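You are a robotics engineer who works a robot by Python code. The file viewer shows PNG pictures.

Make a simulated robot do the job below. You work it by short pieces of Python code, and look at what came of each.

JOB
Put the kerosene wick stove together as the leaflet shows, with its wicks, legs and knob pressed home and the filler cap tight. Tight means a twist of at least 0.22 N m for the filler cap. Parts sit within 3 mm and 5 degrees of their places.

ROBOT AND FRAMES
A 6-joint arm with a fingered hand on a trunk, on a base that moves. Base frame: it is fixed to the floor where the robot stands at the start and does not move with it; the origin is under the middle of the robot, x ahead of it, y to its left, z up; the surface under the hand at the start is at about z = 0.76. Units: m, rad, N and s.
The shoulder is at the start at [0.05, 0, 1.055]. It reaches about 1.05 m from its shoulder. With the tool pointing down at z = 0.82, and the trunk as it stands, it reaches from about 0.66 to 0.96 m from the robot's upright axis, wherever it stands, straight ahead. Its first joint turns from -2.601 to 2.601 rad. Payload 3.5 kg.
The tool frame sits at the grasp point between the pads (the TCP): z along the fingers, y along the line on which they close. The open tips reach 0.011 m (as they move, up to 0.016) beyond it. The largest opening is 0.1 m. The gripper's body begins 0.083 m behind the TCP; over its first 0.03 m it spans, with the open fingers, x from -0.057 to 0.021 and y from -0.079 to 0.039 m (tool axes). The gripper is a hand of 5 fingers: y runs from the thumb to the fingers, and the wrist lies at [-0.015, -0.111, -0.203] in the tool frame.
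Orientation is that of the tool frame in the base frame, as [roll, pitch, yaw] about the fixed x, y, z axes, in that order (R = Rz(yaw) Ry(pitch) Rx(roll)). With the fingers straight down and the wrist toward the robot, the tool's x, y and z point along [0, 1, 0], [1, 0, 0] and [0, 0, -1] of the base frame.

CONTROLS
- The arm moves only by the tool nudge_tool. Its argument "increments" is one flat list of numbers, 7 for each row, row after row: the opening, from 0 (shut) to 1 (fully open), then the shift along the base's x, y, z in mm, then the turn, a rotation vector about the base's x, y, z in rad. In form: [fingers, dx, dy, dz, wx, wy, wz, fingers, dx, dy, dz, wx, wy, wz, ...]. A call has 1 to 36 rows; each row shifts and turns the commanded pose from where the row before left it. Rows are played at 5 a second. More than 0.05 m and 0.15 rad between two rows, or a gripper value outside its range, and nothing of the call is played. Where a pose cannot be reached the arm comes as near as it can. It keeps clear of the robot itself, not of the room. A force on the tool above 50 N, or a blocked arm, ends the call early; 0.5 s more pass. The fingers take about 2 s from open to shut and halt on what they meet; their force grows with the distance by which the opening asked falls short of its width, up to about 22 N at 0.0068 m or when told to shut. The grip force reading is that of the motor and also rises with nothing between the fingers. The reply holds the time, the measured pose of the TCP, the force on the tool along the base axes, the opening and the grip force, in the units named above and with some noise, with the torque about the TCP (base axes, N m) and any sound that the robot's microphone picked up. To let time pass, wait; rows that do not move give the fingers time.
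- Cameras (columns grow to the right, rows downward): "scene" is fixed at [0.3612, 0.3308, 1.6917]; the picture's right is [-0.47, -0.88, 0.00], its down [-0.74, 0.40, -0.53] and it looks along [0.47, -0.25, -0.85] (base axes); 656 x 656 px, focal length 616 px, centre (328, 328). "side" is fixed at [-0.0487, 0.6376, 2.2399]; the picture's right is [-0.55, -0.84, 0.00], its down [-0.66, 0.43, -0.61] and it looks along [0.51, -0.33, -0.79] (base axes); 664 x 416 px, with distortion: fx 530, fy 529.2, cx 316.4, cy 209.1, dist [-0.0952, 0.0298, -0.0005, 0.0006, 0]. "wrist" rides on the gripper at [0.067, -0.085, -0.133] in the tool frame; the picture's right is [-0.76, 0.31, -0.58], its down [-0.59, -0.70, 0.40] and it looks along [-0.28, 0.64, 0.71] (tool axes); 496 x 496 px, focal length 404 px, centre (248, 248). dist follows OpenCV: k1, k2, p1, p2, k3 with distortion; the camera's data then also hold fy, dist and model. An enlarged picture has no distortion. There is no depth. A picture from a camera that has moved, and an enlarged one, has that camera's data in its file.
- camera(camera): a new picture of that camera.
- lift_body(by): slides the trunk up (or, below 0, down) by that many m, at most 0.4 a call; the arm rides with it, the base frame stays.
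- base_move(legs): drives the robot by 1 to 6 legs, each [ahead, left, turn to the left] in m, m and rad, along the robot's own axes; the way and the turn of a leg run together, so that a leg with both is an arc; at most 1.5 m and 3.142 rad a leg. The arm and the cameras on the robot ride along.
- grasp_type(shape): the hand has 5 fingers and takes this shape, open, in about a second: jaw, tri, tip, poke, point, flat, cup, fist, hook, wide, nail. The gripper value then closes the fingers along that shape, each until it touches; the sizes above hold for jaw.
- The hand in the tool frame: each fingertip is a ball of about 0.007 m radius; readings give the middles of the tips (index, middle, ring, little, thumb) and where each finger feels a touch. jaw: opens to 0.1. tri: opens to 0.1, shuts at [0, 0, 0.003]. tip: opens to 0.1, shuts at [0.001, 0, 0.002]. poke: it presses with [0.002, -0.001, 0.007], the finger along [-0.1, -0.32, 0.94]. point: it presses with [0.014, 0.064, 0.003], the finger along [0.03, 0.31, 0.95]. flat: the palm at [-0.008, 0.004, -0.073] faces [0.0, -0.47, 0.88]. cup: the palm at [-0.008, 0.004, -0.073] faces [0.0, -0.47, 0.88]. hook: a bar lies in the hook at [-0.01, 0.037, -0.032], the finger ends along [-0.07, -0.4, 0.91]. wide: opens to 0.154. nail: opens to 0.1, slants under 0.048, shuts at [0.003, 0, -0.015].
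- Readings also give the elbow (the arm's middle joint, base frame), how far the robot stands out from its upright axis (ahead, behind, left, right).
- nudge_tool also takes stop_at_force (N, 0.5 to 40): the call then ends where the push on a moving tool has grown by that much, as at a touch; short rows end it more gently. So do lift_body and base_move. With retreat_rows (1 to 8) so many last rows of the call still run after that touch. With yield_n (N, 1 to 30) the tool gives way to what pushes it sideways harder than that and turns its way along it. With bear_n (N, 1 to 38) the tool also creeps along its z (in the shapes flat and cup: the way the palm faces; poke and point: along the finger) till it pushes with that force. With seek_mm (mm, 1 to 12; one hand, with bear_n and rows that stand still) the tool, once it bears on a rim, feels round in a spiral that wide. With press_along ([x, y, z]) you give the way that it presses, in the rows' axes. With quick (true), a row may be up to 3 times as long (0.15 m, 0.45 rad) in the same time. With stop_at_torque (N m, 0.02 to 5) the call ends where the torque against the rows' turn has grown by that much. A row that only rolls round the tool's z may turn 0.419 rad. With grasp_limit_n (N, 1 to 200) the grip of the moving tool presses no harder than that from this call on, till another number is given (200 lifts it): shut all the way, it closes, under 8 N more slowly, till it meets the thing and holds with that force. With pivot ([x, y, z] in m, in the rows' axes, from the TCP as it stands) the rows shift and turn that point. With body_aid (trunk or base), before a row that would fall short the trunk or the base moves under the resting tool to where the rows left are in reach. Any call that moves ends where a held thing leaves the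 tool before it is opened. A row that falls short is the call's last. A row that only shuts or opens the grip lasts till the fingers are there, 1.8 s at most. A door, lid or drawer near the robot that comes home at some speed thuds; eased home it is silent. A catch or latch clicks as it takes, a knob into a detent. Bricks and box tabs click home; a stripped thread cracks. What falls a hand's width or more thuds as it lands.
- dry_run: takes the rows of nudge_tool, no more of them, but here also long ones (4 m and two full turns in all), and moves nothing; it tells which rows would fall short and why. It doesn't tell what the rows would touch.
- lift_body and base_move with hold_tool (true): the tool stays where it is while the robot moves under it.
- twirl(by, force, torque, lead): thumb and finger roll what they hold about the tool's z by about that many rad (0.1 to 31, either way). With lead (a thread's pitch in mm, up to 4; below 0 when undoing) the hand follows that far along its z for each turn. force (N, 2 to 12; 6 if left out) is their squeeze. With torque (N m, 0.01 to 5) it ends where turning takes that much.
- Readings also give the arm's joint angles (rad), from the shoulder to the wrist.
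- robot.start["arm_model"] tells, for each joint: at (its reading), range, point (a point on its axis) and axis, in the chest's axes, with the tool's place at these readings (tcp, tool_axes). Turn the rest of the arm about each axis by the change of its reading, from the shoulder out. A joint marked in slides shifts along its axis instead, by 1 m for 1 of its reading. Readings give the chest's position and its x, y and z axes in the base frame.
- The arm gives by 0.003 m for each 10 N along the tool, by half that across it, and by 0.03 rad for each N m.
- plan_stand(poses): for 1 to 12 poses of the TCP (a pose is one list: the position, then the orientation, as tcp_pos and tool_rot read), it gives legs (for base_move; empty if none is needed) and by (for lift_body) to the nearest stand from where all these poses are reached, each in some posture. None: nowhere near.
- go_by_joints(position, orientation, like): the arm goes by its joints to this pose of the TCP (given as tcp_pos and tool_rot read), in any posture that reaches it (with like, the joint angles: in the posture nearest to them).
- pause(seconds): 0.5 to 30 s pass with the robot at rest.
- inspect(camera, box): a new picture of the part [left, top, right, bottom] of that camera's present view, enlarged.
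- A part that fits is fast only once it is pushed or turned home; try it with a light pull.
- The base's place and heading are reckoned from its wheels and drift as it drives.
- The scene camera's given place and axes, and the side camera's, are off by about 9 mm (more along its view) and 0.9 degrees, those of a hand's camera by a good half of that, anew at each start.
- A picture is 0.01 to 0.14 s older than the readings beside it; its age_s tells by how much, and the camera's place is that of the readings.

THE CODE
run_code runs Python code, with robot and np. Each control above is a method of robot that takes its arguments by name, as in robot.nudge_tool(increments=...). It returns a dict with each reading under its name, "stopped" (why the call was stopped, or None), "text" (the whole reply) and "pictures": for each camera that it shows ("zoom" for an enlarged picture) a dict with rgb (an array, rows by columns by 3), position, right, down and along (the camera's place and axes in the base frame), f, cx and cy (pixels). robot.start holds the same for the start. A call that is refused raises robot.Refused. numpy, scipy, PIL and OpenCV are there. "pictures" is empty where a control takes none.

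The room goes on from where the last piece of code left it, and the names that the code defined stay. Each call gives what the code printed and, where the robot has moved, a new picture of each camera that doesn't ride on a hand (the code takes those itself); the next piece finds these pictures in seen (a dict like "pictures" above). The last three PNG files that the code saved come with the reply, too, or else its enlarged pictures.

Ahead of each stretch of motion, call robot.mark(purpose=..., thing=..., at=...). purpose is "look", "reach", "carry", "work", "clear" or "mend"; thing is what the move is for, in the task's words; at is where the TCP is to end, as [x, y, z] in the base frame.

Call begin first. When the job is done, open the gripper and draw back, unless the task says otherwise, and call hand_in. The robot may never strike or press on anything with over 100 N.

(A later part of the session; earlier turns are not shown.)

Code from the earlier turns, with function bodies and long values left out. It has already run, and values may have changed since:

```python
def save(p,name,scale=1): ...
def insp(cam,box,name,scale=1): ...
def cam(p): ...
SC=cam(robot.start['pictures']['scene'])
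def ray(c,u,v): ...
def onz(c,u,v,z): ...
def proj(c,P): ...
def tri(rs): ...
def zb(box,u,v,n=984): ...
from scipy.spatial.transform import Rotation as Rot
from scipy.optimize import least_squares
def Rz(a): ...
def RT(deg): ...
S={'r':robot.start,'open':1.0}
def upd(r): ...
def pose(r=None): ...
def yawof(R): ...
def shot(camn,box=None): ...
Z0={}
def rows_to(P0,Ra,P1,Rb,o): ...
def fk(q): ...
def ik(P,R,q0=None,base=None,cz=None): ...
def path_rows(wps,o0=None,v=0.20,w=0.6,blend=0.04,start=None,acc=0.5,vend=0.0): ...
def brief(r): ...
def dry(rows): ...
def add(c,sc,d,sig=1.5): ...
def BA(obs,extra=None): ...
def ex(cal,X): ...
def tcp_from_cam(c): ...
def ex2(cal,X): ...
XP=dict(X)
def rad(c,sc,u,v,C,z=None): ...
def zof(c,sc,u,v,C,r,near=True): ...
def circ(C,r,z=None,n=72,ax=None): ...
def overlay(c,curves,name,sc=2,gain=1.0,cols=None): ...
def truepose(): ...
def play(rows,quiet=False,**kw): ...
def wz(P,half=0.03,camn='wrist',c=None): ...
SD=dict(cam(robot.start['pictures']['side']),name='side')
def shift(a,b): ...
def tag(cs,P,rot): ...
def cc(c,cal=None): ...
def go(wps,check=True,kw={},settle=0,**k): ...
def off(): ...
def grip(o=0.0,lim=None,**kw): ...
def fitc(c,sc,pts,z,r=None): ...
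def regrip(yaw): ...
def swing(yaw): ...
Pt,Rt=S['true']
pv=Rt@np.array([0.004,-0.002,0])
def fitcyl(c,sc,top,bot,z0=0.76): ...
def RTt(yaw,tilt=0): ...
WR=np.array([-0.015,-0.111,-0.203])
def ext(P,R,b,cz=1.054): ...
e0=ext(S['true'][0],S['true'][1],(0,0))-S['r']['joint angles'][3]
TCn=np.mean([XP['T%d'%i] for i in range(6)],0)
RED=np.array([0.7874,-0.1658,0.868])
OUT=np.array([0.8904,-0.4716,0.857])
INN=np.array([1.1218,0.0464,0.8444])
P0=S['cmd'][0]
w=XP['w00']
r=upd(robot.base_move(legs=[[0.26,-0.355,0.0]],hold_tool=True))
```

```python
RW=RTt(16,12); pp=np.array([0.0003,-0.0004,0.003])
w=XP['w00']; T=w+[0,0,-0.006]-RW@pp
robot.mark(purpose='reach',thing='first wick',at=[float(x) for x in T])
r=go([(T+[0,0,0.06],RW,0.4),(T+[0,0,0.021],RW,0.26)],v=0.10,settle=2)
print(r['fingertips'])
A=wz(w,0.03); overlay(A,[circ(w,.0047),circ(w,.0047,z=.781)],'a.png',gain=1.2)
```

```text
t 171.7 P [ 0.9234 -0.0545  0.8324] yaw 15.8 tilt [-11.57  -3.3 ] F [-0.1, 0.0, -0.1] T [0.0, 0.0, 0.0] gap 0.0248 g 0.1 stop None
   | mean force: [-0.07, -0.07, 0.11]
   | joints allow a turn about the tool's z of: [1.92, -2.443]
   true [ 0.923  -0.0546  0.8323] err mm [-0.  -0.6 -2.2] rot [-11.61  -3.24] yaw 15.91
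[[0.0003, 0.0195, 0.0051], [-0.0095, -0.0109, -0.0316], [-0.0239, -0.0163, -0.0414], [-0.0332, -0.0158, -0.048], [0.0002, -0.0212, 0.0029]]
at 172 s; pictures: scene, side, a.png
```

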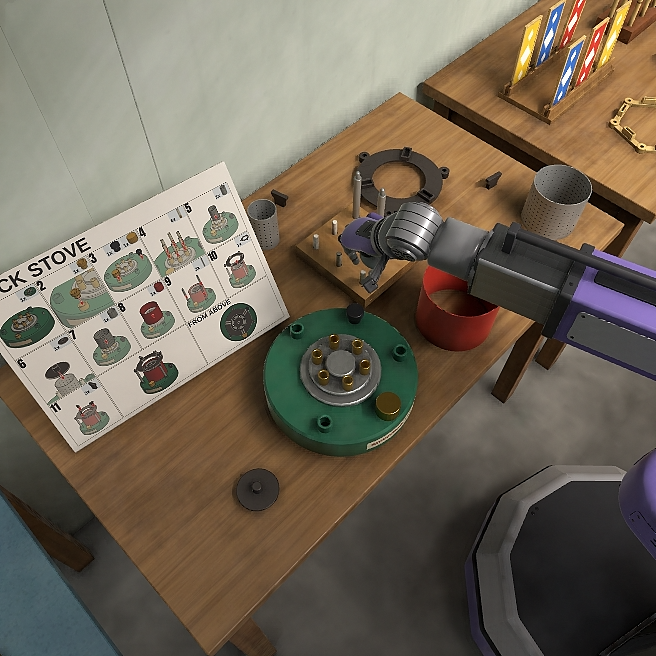

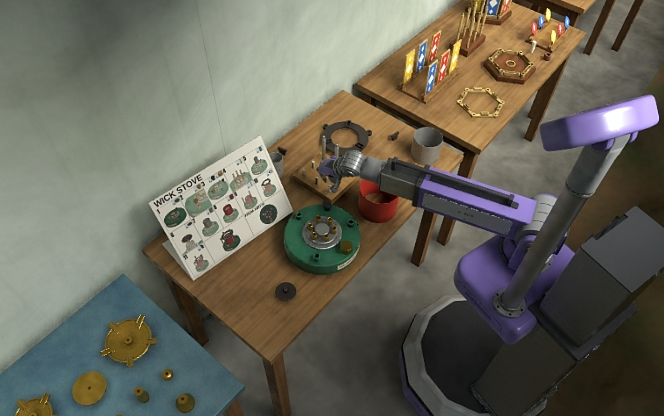

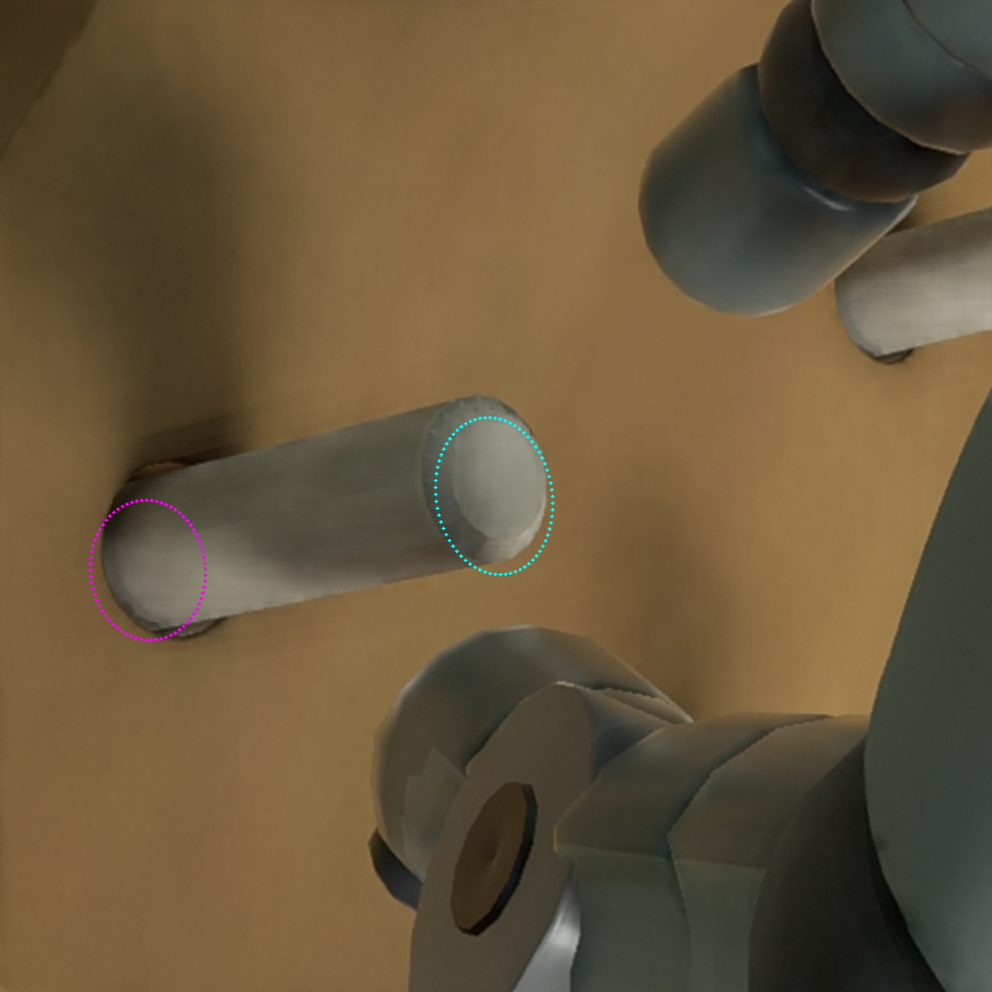

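```python
wn=onz(cc(A),499/2,478/2,0.8165); print(wn,(wn-w)*1000)
T=wn+[0,0,-0.0065]-RW@pp
r=go([(T+off(),RW,0.26)],v=0.06)
r=grip(0.0,14)
Pt,Rt=S['true']; print('wick top in tool',Rt.T@(wn-Pt))
G=wz(wn+[0,0,-0.012],0.035); overlay(G,[circ(wn,.005),circ(wn,.005,z=.783)],'a.png',gain=1.2)
```

```text
[ 0.9237 -0.0539  0.8165] [ 1.0159  0.5338 -0.0435]
t 172.6 P [ 0.924  -0.0517  0.8137] yaw 15.8 tilt [-11.68  -3.34] F [0.4, 0.1, 0.9] T [0.0, 0.02, 0.03] gap 0.0248 g 0.0 stop None
   | joints allow a turn about the tool's z of: [1.92, -2.443]
   true [ 0.9241 -0.054   0.8152] err mm [ 0.1 -1.1  0. ] rot [-11.56  -3.33] yaw 15.88
t 174.6 P [ 0.9226 -0.0525  0.815 ] yaw 15.8 tilt [-11.57  -3.3 ] F [-0.6, -0.7, 0.1] T [0.0, 0.0, -0.03] gap 0.0067 g 13.0 stop None
   | mean force: [-0.6, -0.25, -0.25]
   | touch: [[0.0018, 0.0069, -0.0006], -, -, -, [0.0016, -0.0031, 0.0018]]
   | joints allow a turn about the tool's z of: [1.92, -2.443]
   true [ 0.9245 -0.053   0.8147] err mm [ 0.5 -0.1 -0.5] rot [-11.62  -3.34] yaw 15.85
   tips [0.0018, 0.0104, 0.0017] [-0.0082, -0.0141, -0.0403] [0.0007, -0.0082, 0.0021]
wick top in tool [-0.001  -0.001  -0.0016]
at 175 s; pictures: scene, side, a.png
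```

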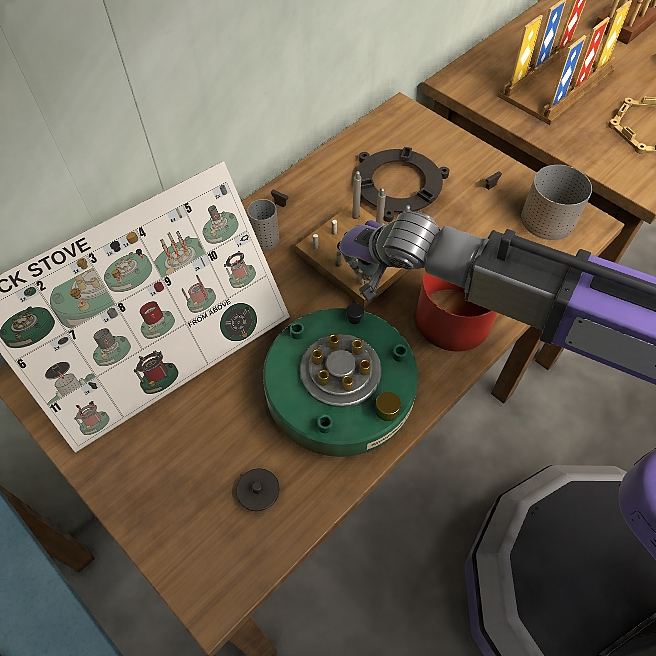

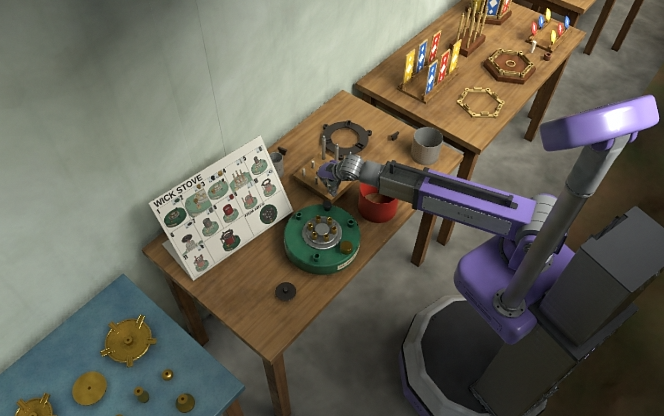

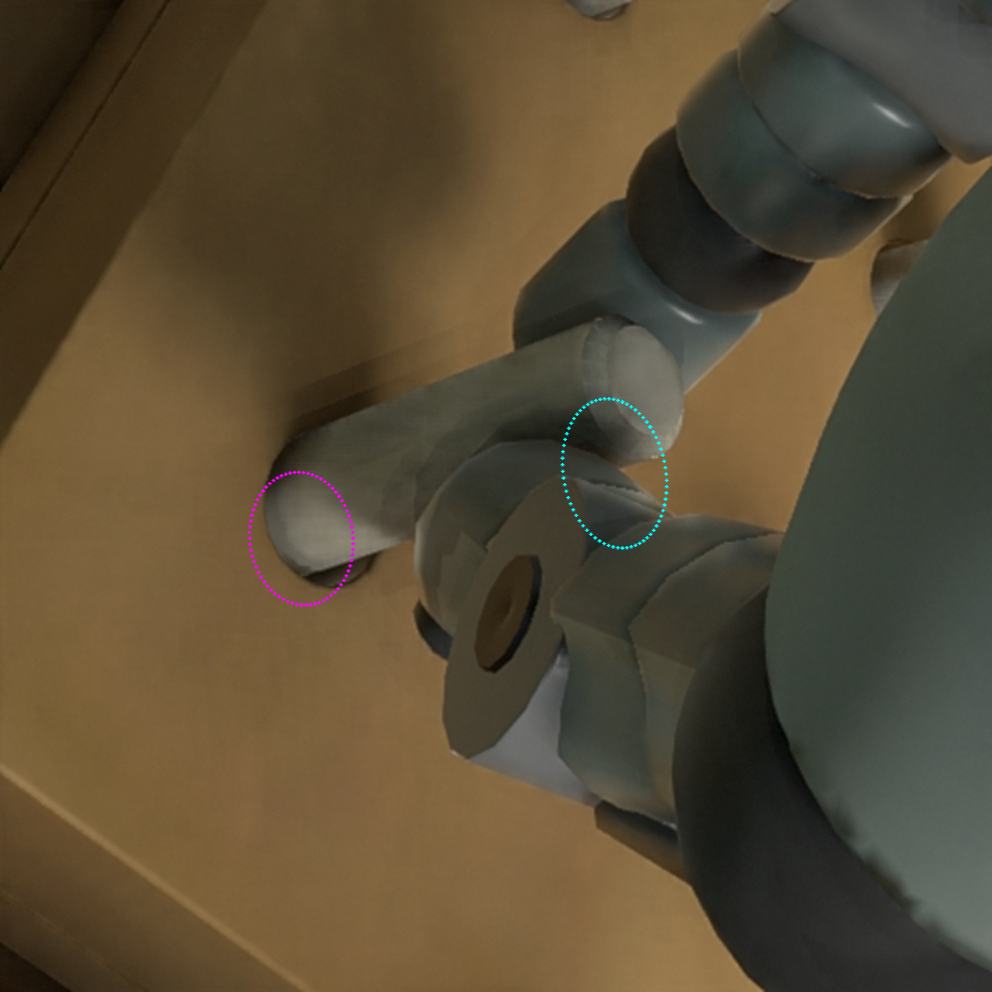

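```python
G=wz(wn+[0,0,-0.012],0.035)
tp=np.array(S['r']['fingertips'])
def tw(p): return S['true'][0]+S['true'][1]@np.array(p,float)
def ball(c,P,r):
    k=cc(c);d=P-k['position'];return circ(P,r,ax=-d/np.linalg.norm(d))
overlay(G,[ball(G,tw(tp[0]),.007),ball(G,tw(tp[4]),.008),circ(tw([0.0017,0.0019,-0.002]),.005),circ(wn,.0055,z=.784)],'a.png',gain=1.2)
B1=wz(wn+[0,0,-0.012],0.05,'scene'); overlay(B1,[circ(XP['w00'],.005),circ(XP['w00'],.005,z=.783),circ(XP['w10'],.005)],'b.png',sc=1.5,gain=1.3)
B2=wz(wn+[0,0,-0.012],0.05,'side'); save(B2,'c.png',1.5)
```

```text
at 175 s; pictures: a.png, b.png, c.png
```

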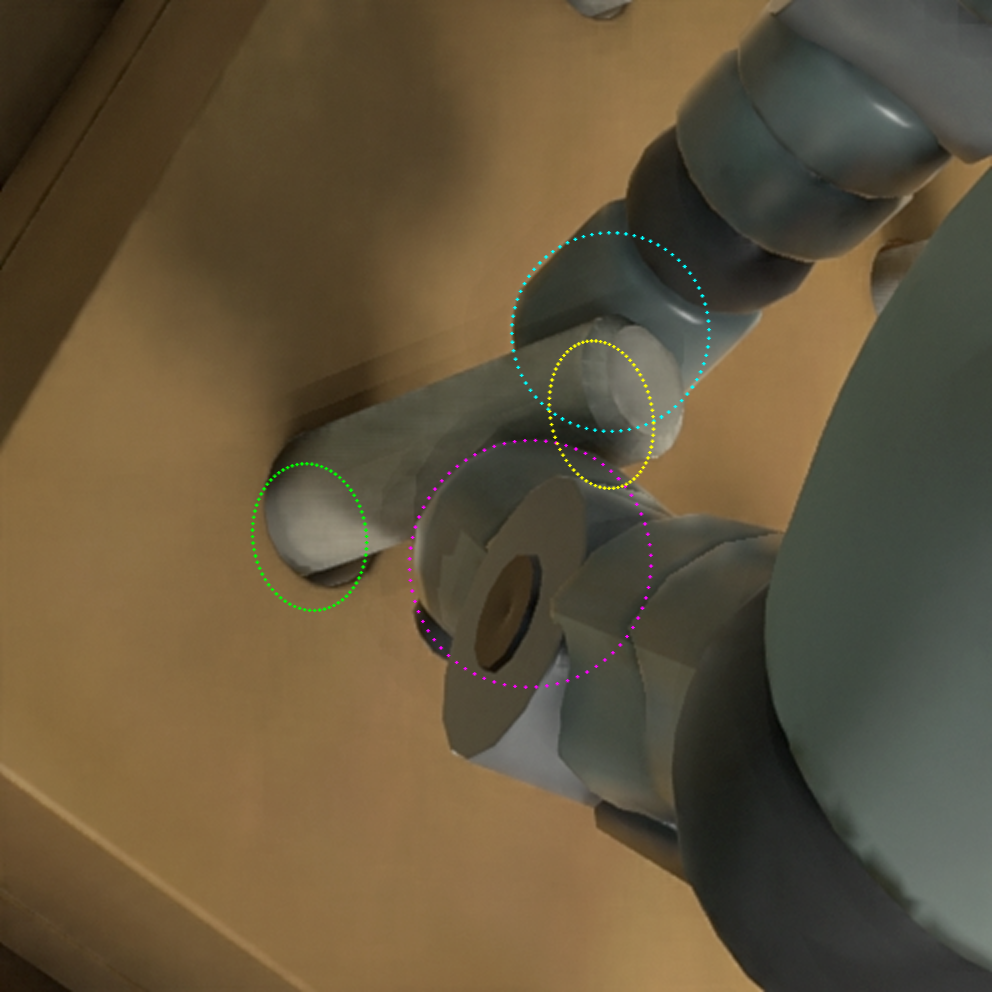

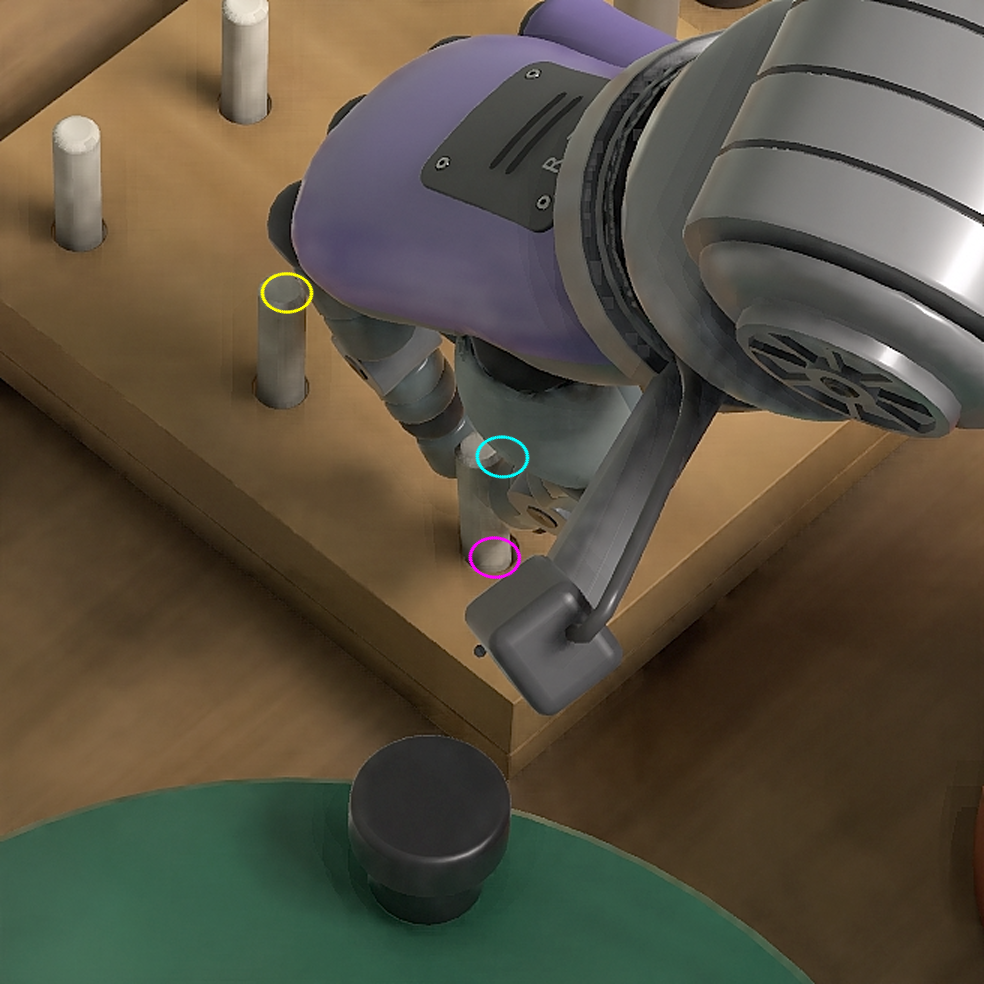

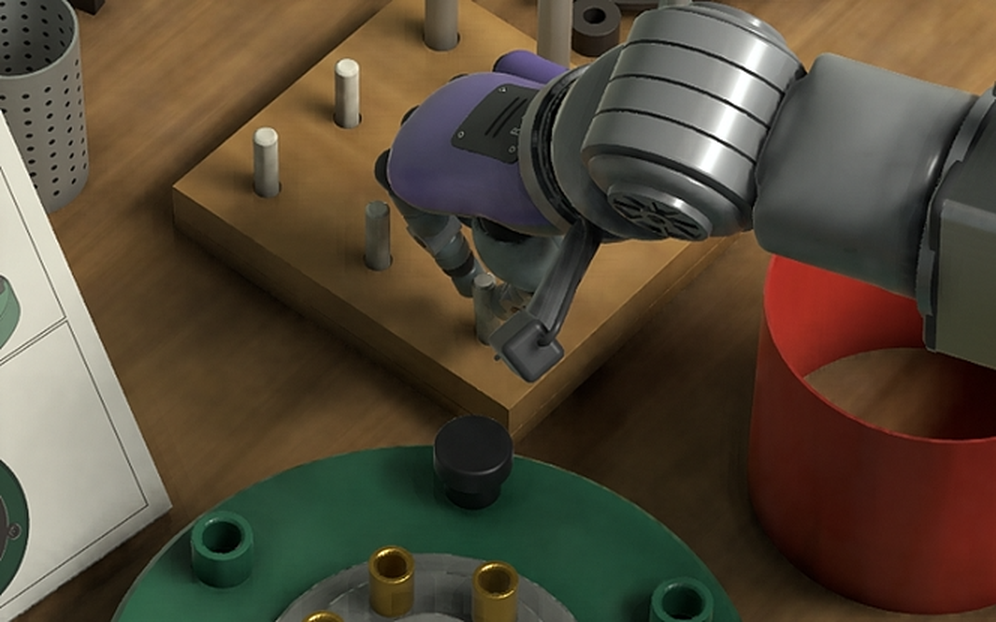

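```python
pp=np.array([0.0010,0.0025,0.001])
T=wn+[0,0,-0.007]-RW@pp
robot.mark(purpose='mend',thing='first wick',at=[float(x) for x in T])
d=(T-S['true'][0])*1000; print(d)
r=play([[0.17,0,0,0,0,0,0],[0.17,*(d/2),0,0,0],[0.17,*(d/2),0,0,0]])
r=grip(0.0,14)
Pt,Rt=S['true']; print('wick top in tool',Rt.T@(wn-Pt))
G=wz(wn+[0,0,-0.012],0.035); overlay(G,[circ(wn,.005),circ(wn,.005,z=.784)],'a.png',gain=1.2)
```

```text
[-3.0167 -2.3358 -4.0573]
t 176.5 P [ 0.9205 -0.0544  0.81  ] yaw 15.8 tilt [-11.57  -3.3 ] F [0.3, 0.2, 0.1] T [0.0, 0.01, 0.03] gap 0.0169 g 0.1 stop None
   | joints allow a turn about the tool's z of: [1.92, -2.443]
   true [ 0.9214 -0.0555  0.8104] err mm [ 0.4 -0.3 -0.8] rot [-11.67  -3.25] yaw 15.90
t 177.9 P [ 0.9205 -0.0546  0.81  ] yaw 15.8 tilt [-11.57  -3.3 ] F [-1.2, -0.3, 0.7] T [0.0, 0.01, -0.02] gap 0.0084 g 5.7 stop None
   | mean force: [-0.06, 0.19, -0.15]
   | touch: [[0.0014, 0.0084, 0.0011], -, -, -, [0.0021, -0.0007, 0.0021]]
   | joints allow a turn about the tool's z of: [1.92, -2.443]
   true [ 0.9213 -0.0557  0.8105] err mm [ 0.3 -0.5 -0.7] rot [-11.66  -3.24] yaw 15.89
   tips [0.0009, 0.0135, 0.0036] [-0.0093, -0.0123, -0.0332] [0.0011, -0.007, 0.0018]
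wick top in tool [-0.0002  0.0028 -0.0061]
at 178 s; pictures: scene, side, a.png
```

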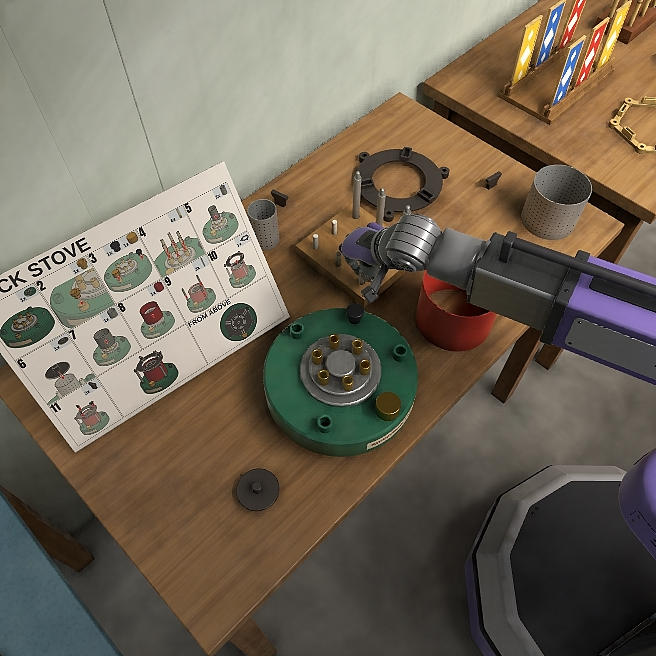

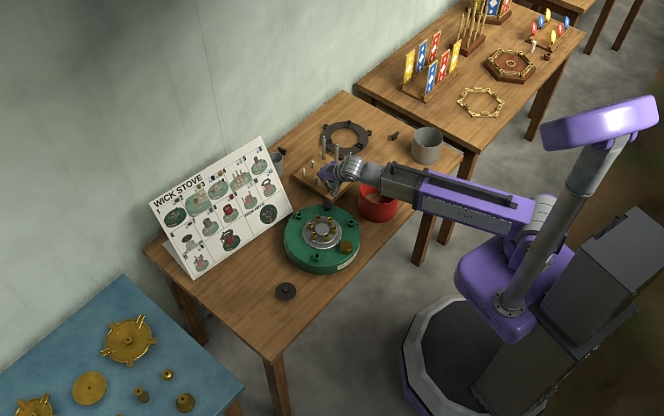

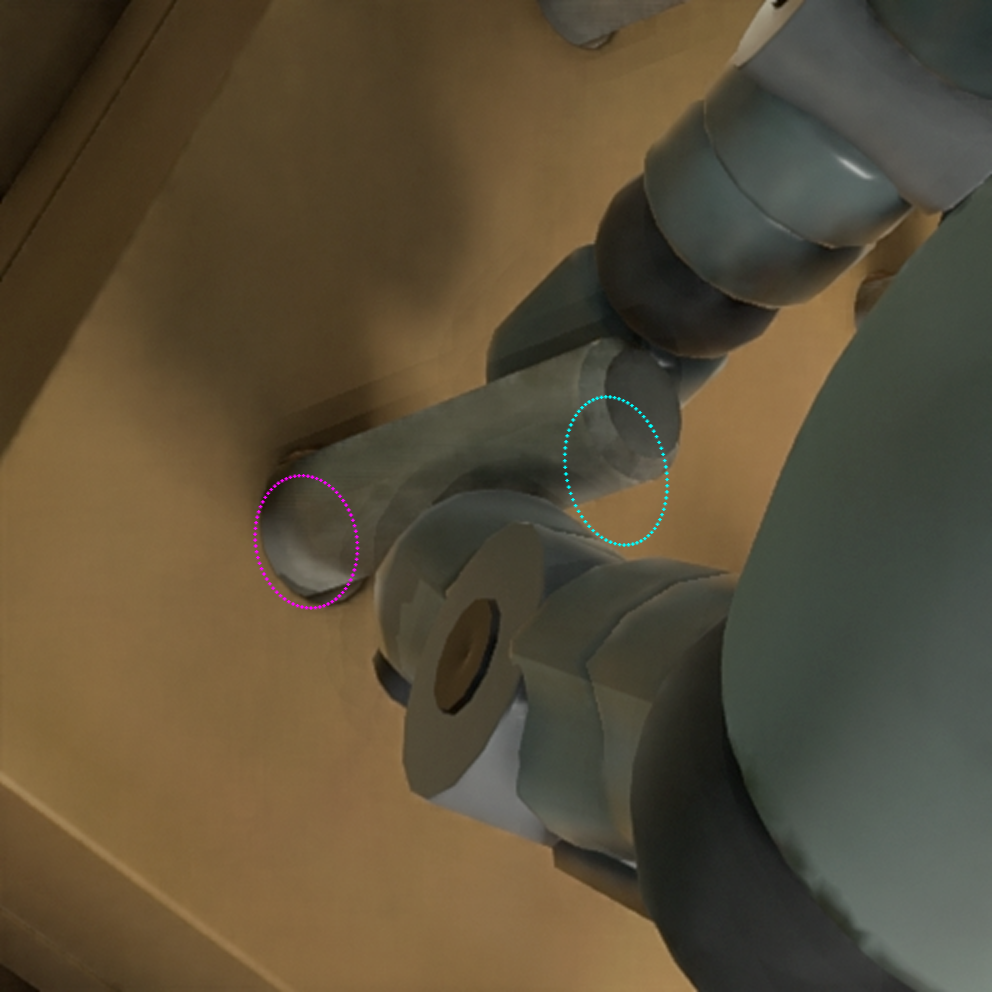

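```python
b=S['r']['robot x, y, heading']
for k in ('T0','T1','T2','T3'): print(k,[(y,round(ext([*XP[k][:2],0.885],RTt(y,12),b)-e0,3)) for y in (-15,0,16,35,50,65,80)])
RP=RTt(55,12)
tb=XP['T0']; pw=np.array([0.002,0.004,0.002])
T=tb+[0,0,0.060]-RP@pw
robot.mark(purpose='carry',thing='first wick',at=[float(T[0]),float(T[1]),0.885])
P0=S['cmd'][0]
r=go([(P0+[0,0,0.035],None,0),(P0+[-0.005,0.005,0.115],RTt(22,12),0),((T[0]+0.005,T[1]-0.005,0.935),RP,0),(T,RP,0)],v=0.15,settle=1,blend=0.035)
print(r['fingertips'][0],r['fingertips'][4])
Pt,Rt=S['true']
A=wz(Pt+[0,0,-0.035],0.045); overlay(A,[circ(tb,.0085),circ(tb,.0056),circ(tw(pw),.005),circ(tw(pw)+[0,0,-0.046],.005)],'a.png',gain=1.2)
B1=wz(Pt+[0,0,-0.03],0.05,'scene'); overlay(B1,[circ(tb,.0085),circ(tb,.0056),circ(tw(pw),.005),circ(tw(pw)+[0,0,-0.046],.005)],'b.png',sc=1.5,gain=1.3)
```

```text
T0 [(-15, np.float64(0.135)), (0, np.float64(0.106)), (16, np.float64(0.08)), (35, np.float64(0.059)), (50, np.float64(0.052)), (65, np.float64(0.053)), (80, np.float64(0.064))]
T1 [(-15, np.float64(0.096)), (0, np.float64(0.068)), (16, np.float64(0.042)), (35, np.float64(0.021)), (50, np.float64(0.013)), (65, np.float64(0.016)), (80, np.float64(0.027))]
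T2 [(-15, np.float64(0.081)), (0, np.float64(0.052)), (16, np.float64(0.025)), (35, np.float64(0.002)), (50, np.float64(-0.008)), (65, np.float64(-0.007)), (80, np.float64(0.002))]
T3 [(-15, np.float64(0.105)), (0, np.float64(0.076)), (16, np.float64(0.048)), (35, np.float64(0.023)), (50, np.float64(0.012)), (65, np.float64(0.01)), (80, np.float64(0.018))]
t 179.8 P [ 0.9042 -0.0337  0.9228] yaw 25.5 tilt [-11.13  -5.15] F [0.6, 0.1, 0.9] T [-0.01, -0.02, 0.01] gap 0.0084 g 0.1 stop stopped in row 8: the held thing left the tool; the commanded pose is now the measured one
   | joints allow a turn about the tool's z of: [1.92, -1.222]
   | heard: thud
   | stopped in row 8: the held thing left the tool; the commanded pose is now the measured one
   true [ 0.9014 -0.0353  0.9238] err mm [0. 0. 0.] rot [-11.25  -5.24] yaw 25.62
[0.0011, 0.0151, 0.0026] [0.0023, -0.0047, 0.0032]
at 180 s; pictures: scene, side, a.png, b.png
```

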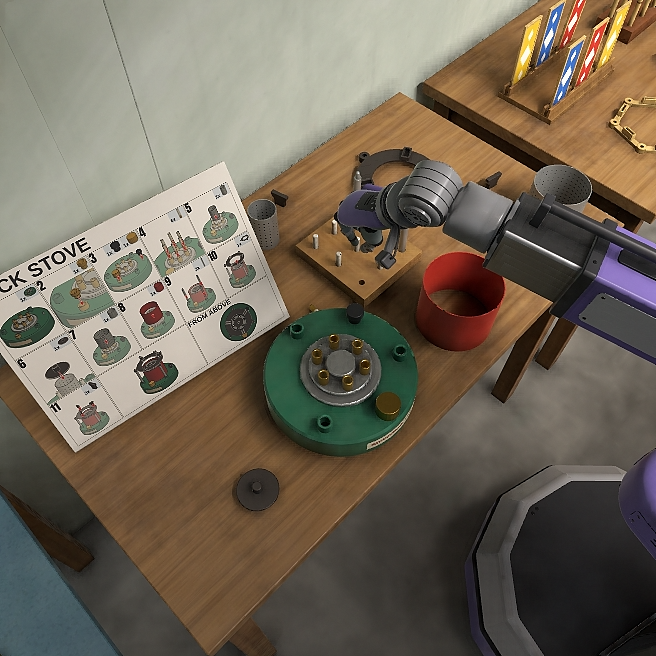

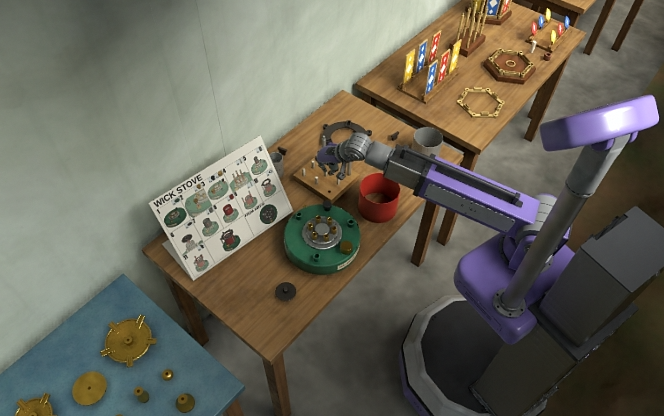

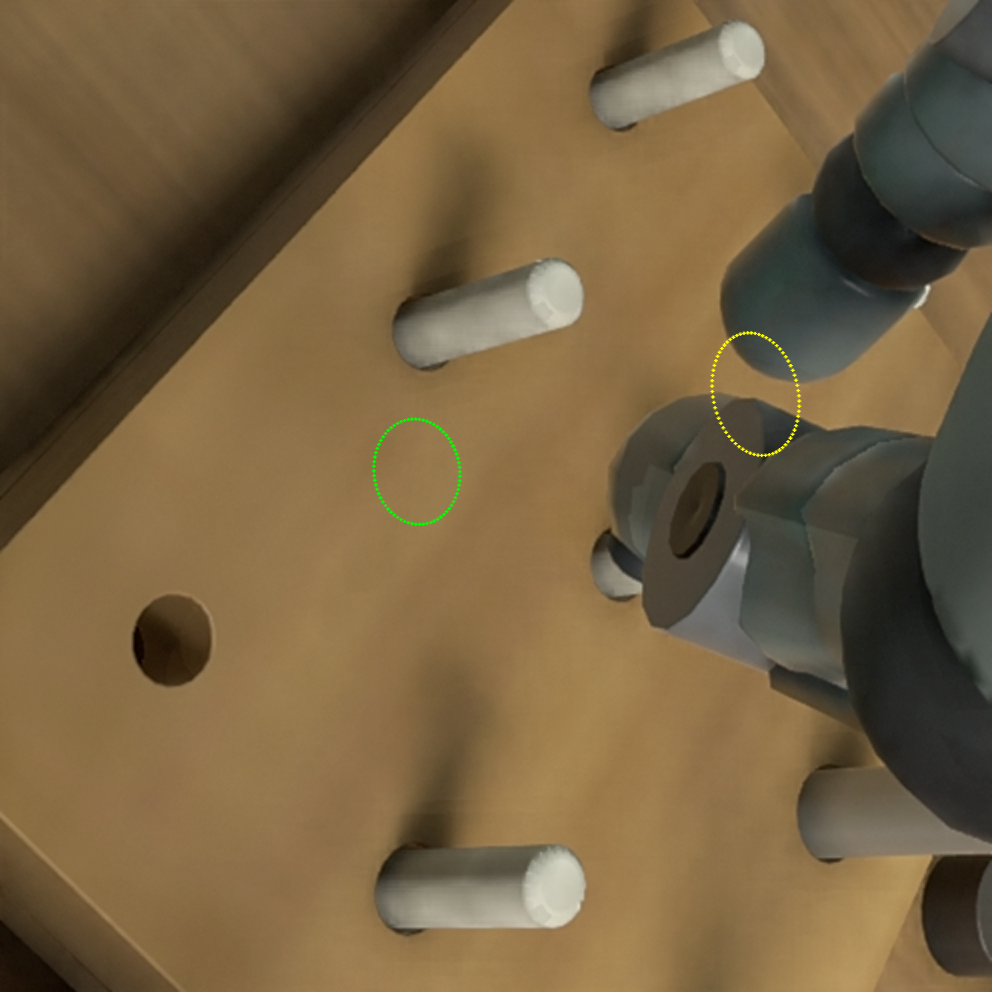

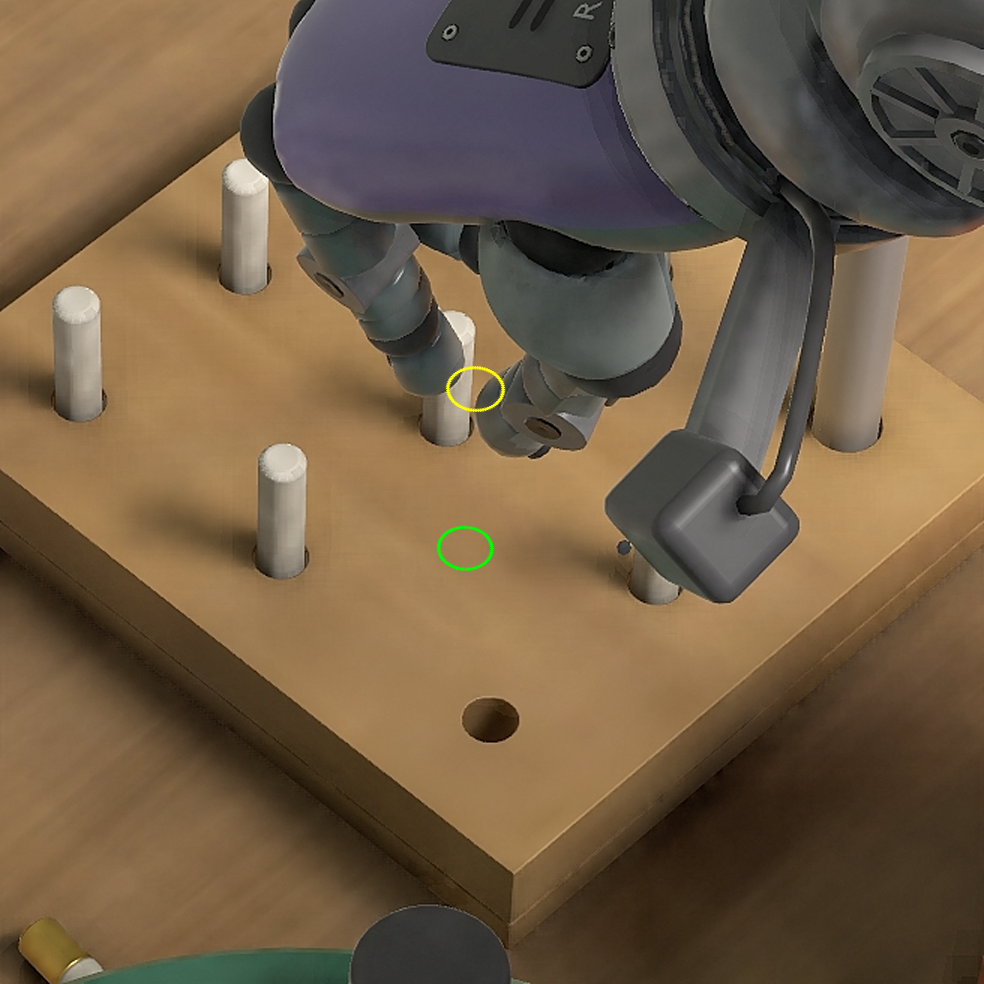

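```python
B1=shot('scene',[260,255,370,365]); save(B1,'a.png',1.5)
save(S['w'],'b.png',2)
B2=shot('side',[275,180,345,225]); save(B2,'c.png',1.5)
print(onz(cc(dict(SC,name='scene')),312,306,0.765))
```

```text
[0.9346 0.0443 0.765 ]
at 180 s; pictures: a.png, b.png, c.png
```

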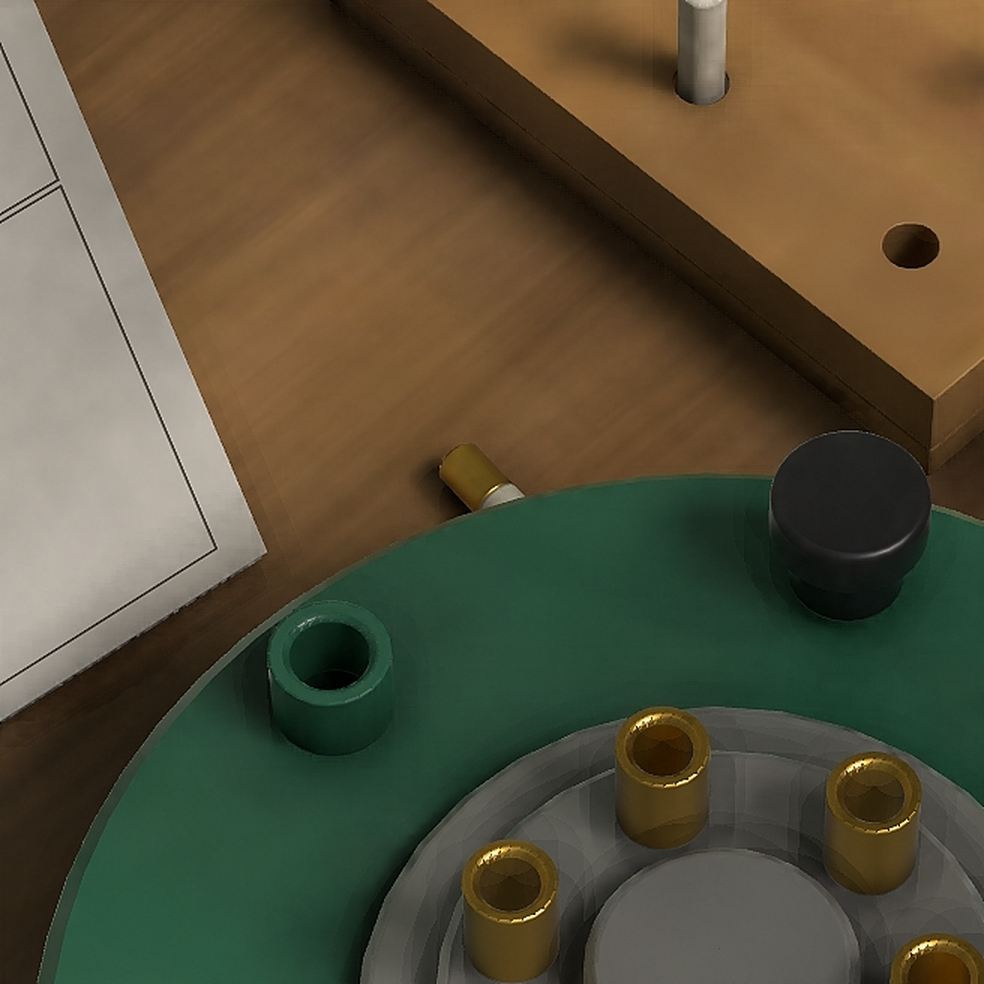

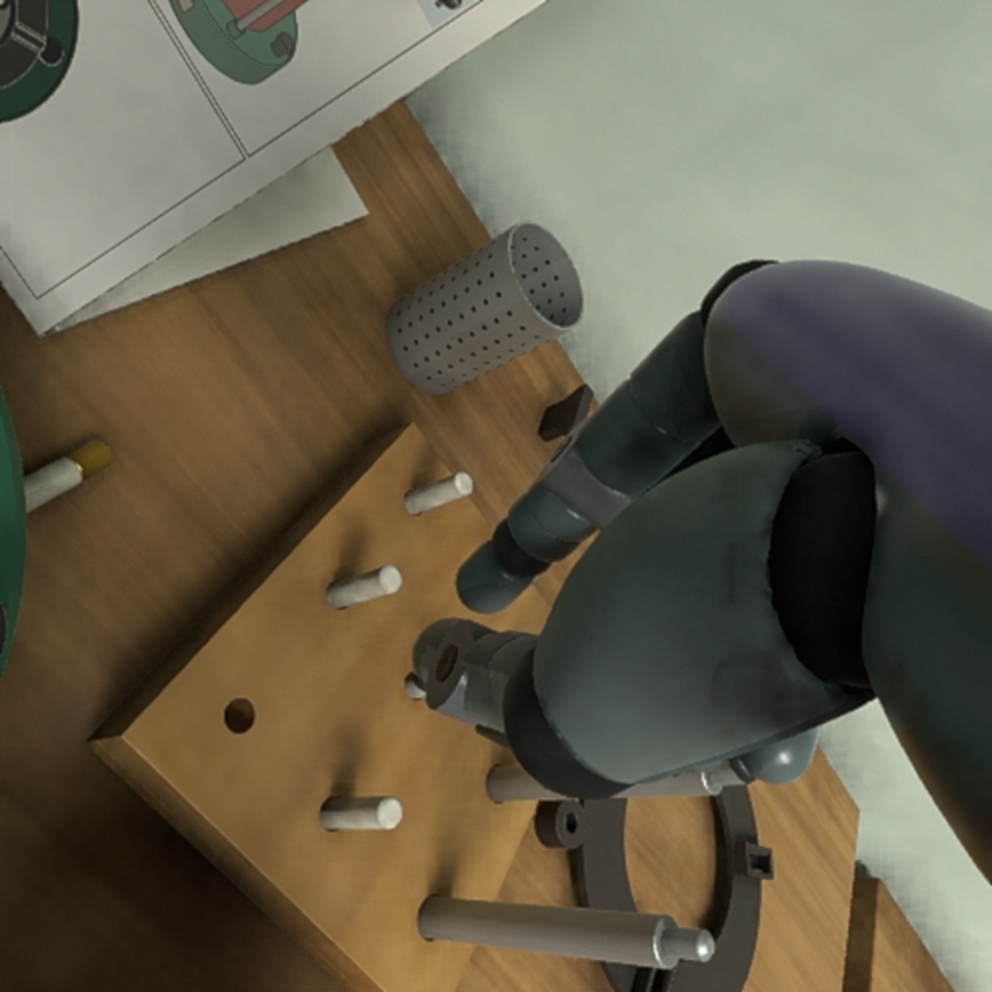

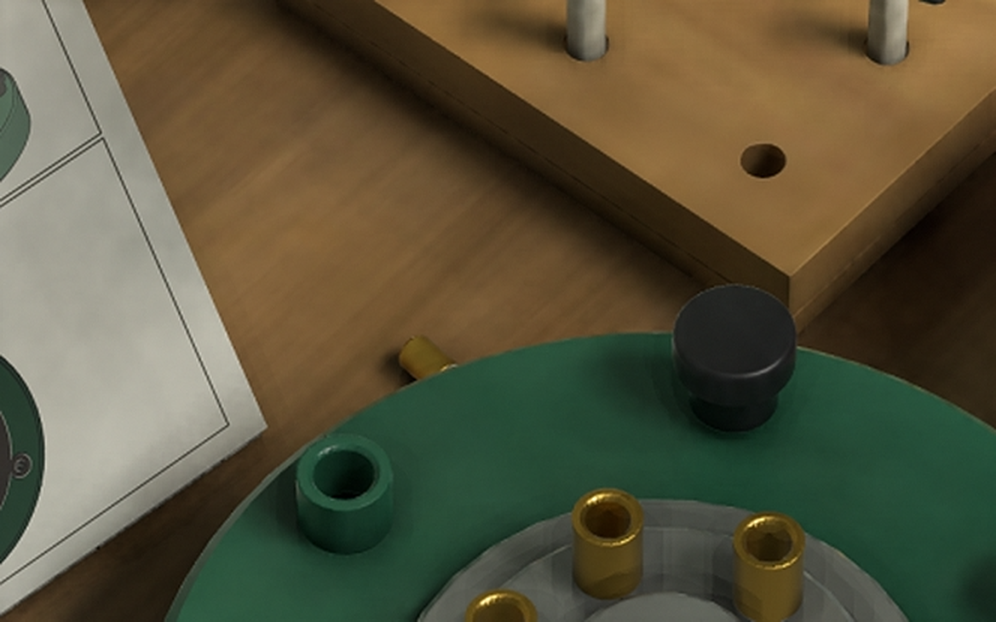

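```python
Wf=shot('wrist',[0,185,85,270]); save(Wf,'a.png',2)
a=onz(cc(B1),457/1.5,460/1.5,.765); b_=onz(cc(B1),503/1.5,500/1.5,.765); print(a,b_,np.degrees(np.arctan2(*(a-b_)[1::-1])))
a2=onz(cc(S['w']),108/2,453/2,.765); b2=onz(cc(S['w']),26/2,493/2,.765); print(a2,b2,np.degrees(np.arctan2(*(a2-b2)[1::-1])))
print('tank',fitc(Z0['tank'],1.5,[(48,470),(500,75),(943,470),(520,862),(180,755),(850,725),(160,205)],0.817))
def RH(az,tilt=90): return RTt(az+90,tilt)
Rh=RH(55,86); print(Rh)
pn=np.array([0.003,0,-0.015])
for cz in (1.055,1.15,1.2):
    Tt=np.array([*XP['T2'][:2],0.884])-Rh@pn
    print(cz,ext(Tt,Rh,b,cz)-e0)
print(S['r']['joint angles'])
```

```text
[0.9346 0.0462 0.765 ] [0.9214 0.0427 0.765 ] 14.664087316591631
[0.9352 0.0457 0.765 ] [0.9045 0.0422 0.765 ] 6.558709779840805
tank (array([0.7671, 0.0813, 0.817 ]), np.float64(0.12433539756583174), np.float64(0.001508830761211652))
[[-0.04   -0.8192  0.5722]
 [-0.0571  0.5736  0.8172]
 [-0.9976  0.     -0.0698]]
1.055 -0.009316730847125365
1.15 0.027031634206540145
1.2 0.0519997146504661
[-0.548, 1.696, 0.0, 0.08, -0.265, -1.073, 0.08]
at 180 s; pictures: a.png
```

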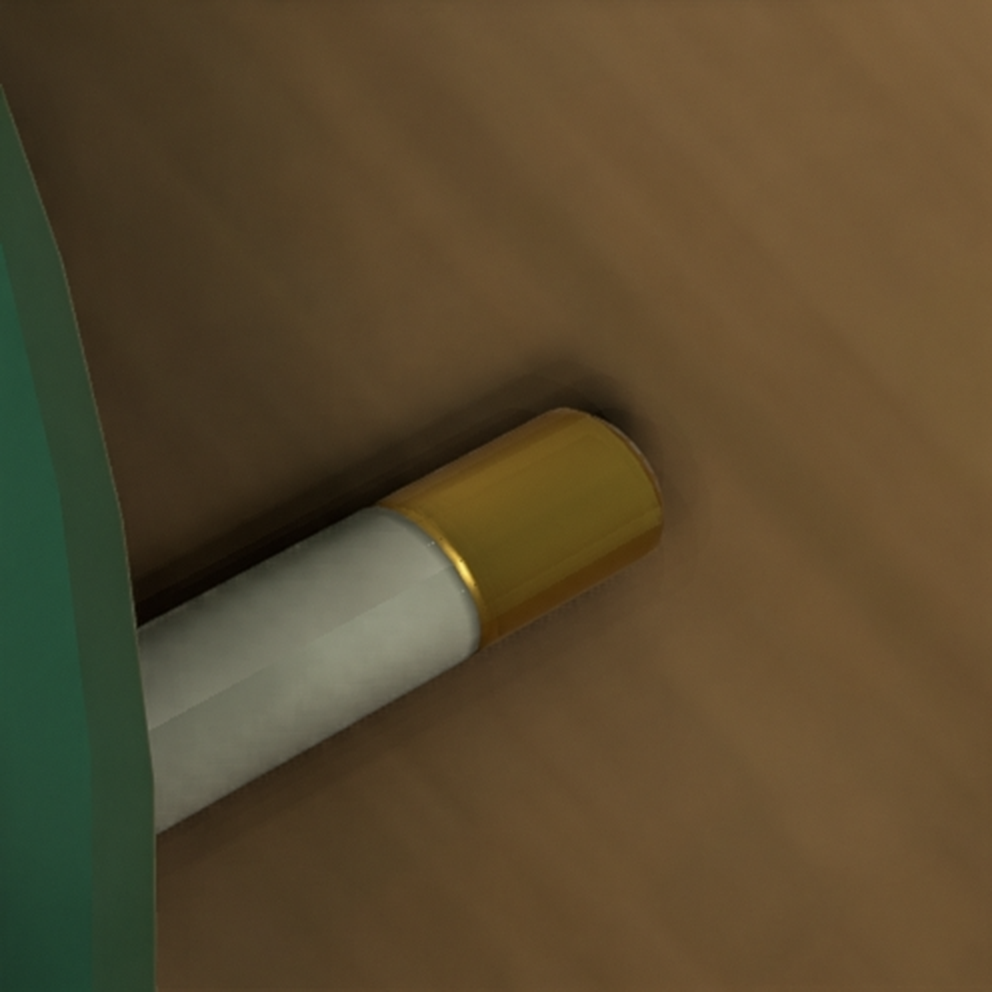

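```python
k=cc(Wf)
m1=onz(k,147/2,731/2,.765); m2=onz(k,612/2,477/2,.765); wd=(m2-m1)/np.linalg.norm(m2-m1); print(m1,m2,np.degrees(np.arctan2(wd[1],wd[0])))
BE=m2+wd*0.001
def RH(az,tilt=90): return RTt(az-90,-tilt)
Pk=BE-wd*0.021; print(Pk)
robot.mark(purpose='mend',thing='fallen wick',at=[float(Pk[0]),float(Pk[1]),0.755])
r=upd(robot.grasp_type(shape='nail')); S['open']=1.0; print(r['fingertips'])
S['true']=truepose(); S['cmd']=S['true']
Rn=RT(88)
r=go([((0.915,0.02,0.915),RTt(70,3),0.4),((Pk[0]+0.006,Pk[1],0.88),Rn,0.24),((Pk[0]+0.006,Pk[1],0.845),Rn,0.22)],v=0.12,settle=2)
print(r['fingertips'],r['joint angles'])
A=wz(Pk+[0,0,0.02],0.07); overlay(A,[np.linspace(BE,BE-wd*0.05,26)],'a.png',gain=1.3)
B1=wz(S['true'][0]+[0,0,0.03],0.09,'scene'); save(B1,'b.png',1.5)
```

```text
[0.904  0.0413 0.765 ] [0.9345 0.0462 0.765 ] 9.07320362233752
[0.9147 0.0431 0.765 ]
[[-0.0001, 0.0531, 0.0], [-0.009, -0.0122, -0.0319], [-0.024, -0.0163, -0.0406], [-0.0325, -0.016, -0.0492], [0.0004, -0.0552, 0.004]]
t 184.2 P [0.9225 0.0435 0.8424] yaw 88.2 tilt [0.21 0.17] F [-0.1, 0.2, 0.3] T [-0.01, 0.0, 0.01] gap 0.023 g 0.1 stop None
   | mean force: [0.19, 0.17, -0.55]
   | joints allow a turn about the tool's z of: [3.142, -1.222]
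   true [0.921  0.043  0.8432] err mm [ 0.3 -0.1 -1.8] rot [0.18 0.2 ] yaw 88.21
[[0.0028, 0.0181, -0.0142], [-0.009, -0.0122, -0.0319], [-0.024, -0.0163, -0.0406], [-0.0325, -0.016, -0.0492], [0.0018, -0.0206, -0.0157]] [-0.422, 1.559, 0.0, 0.197, 0.604, -1.295, -1.206]
at 184 s; pictures: scene, side, a.png, b.png
```

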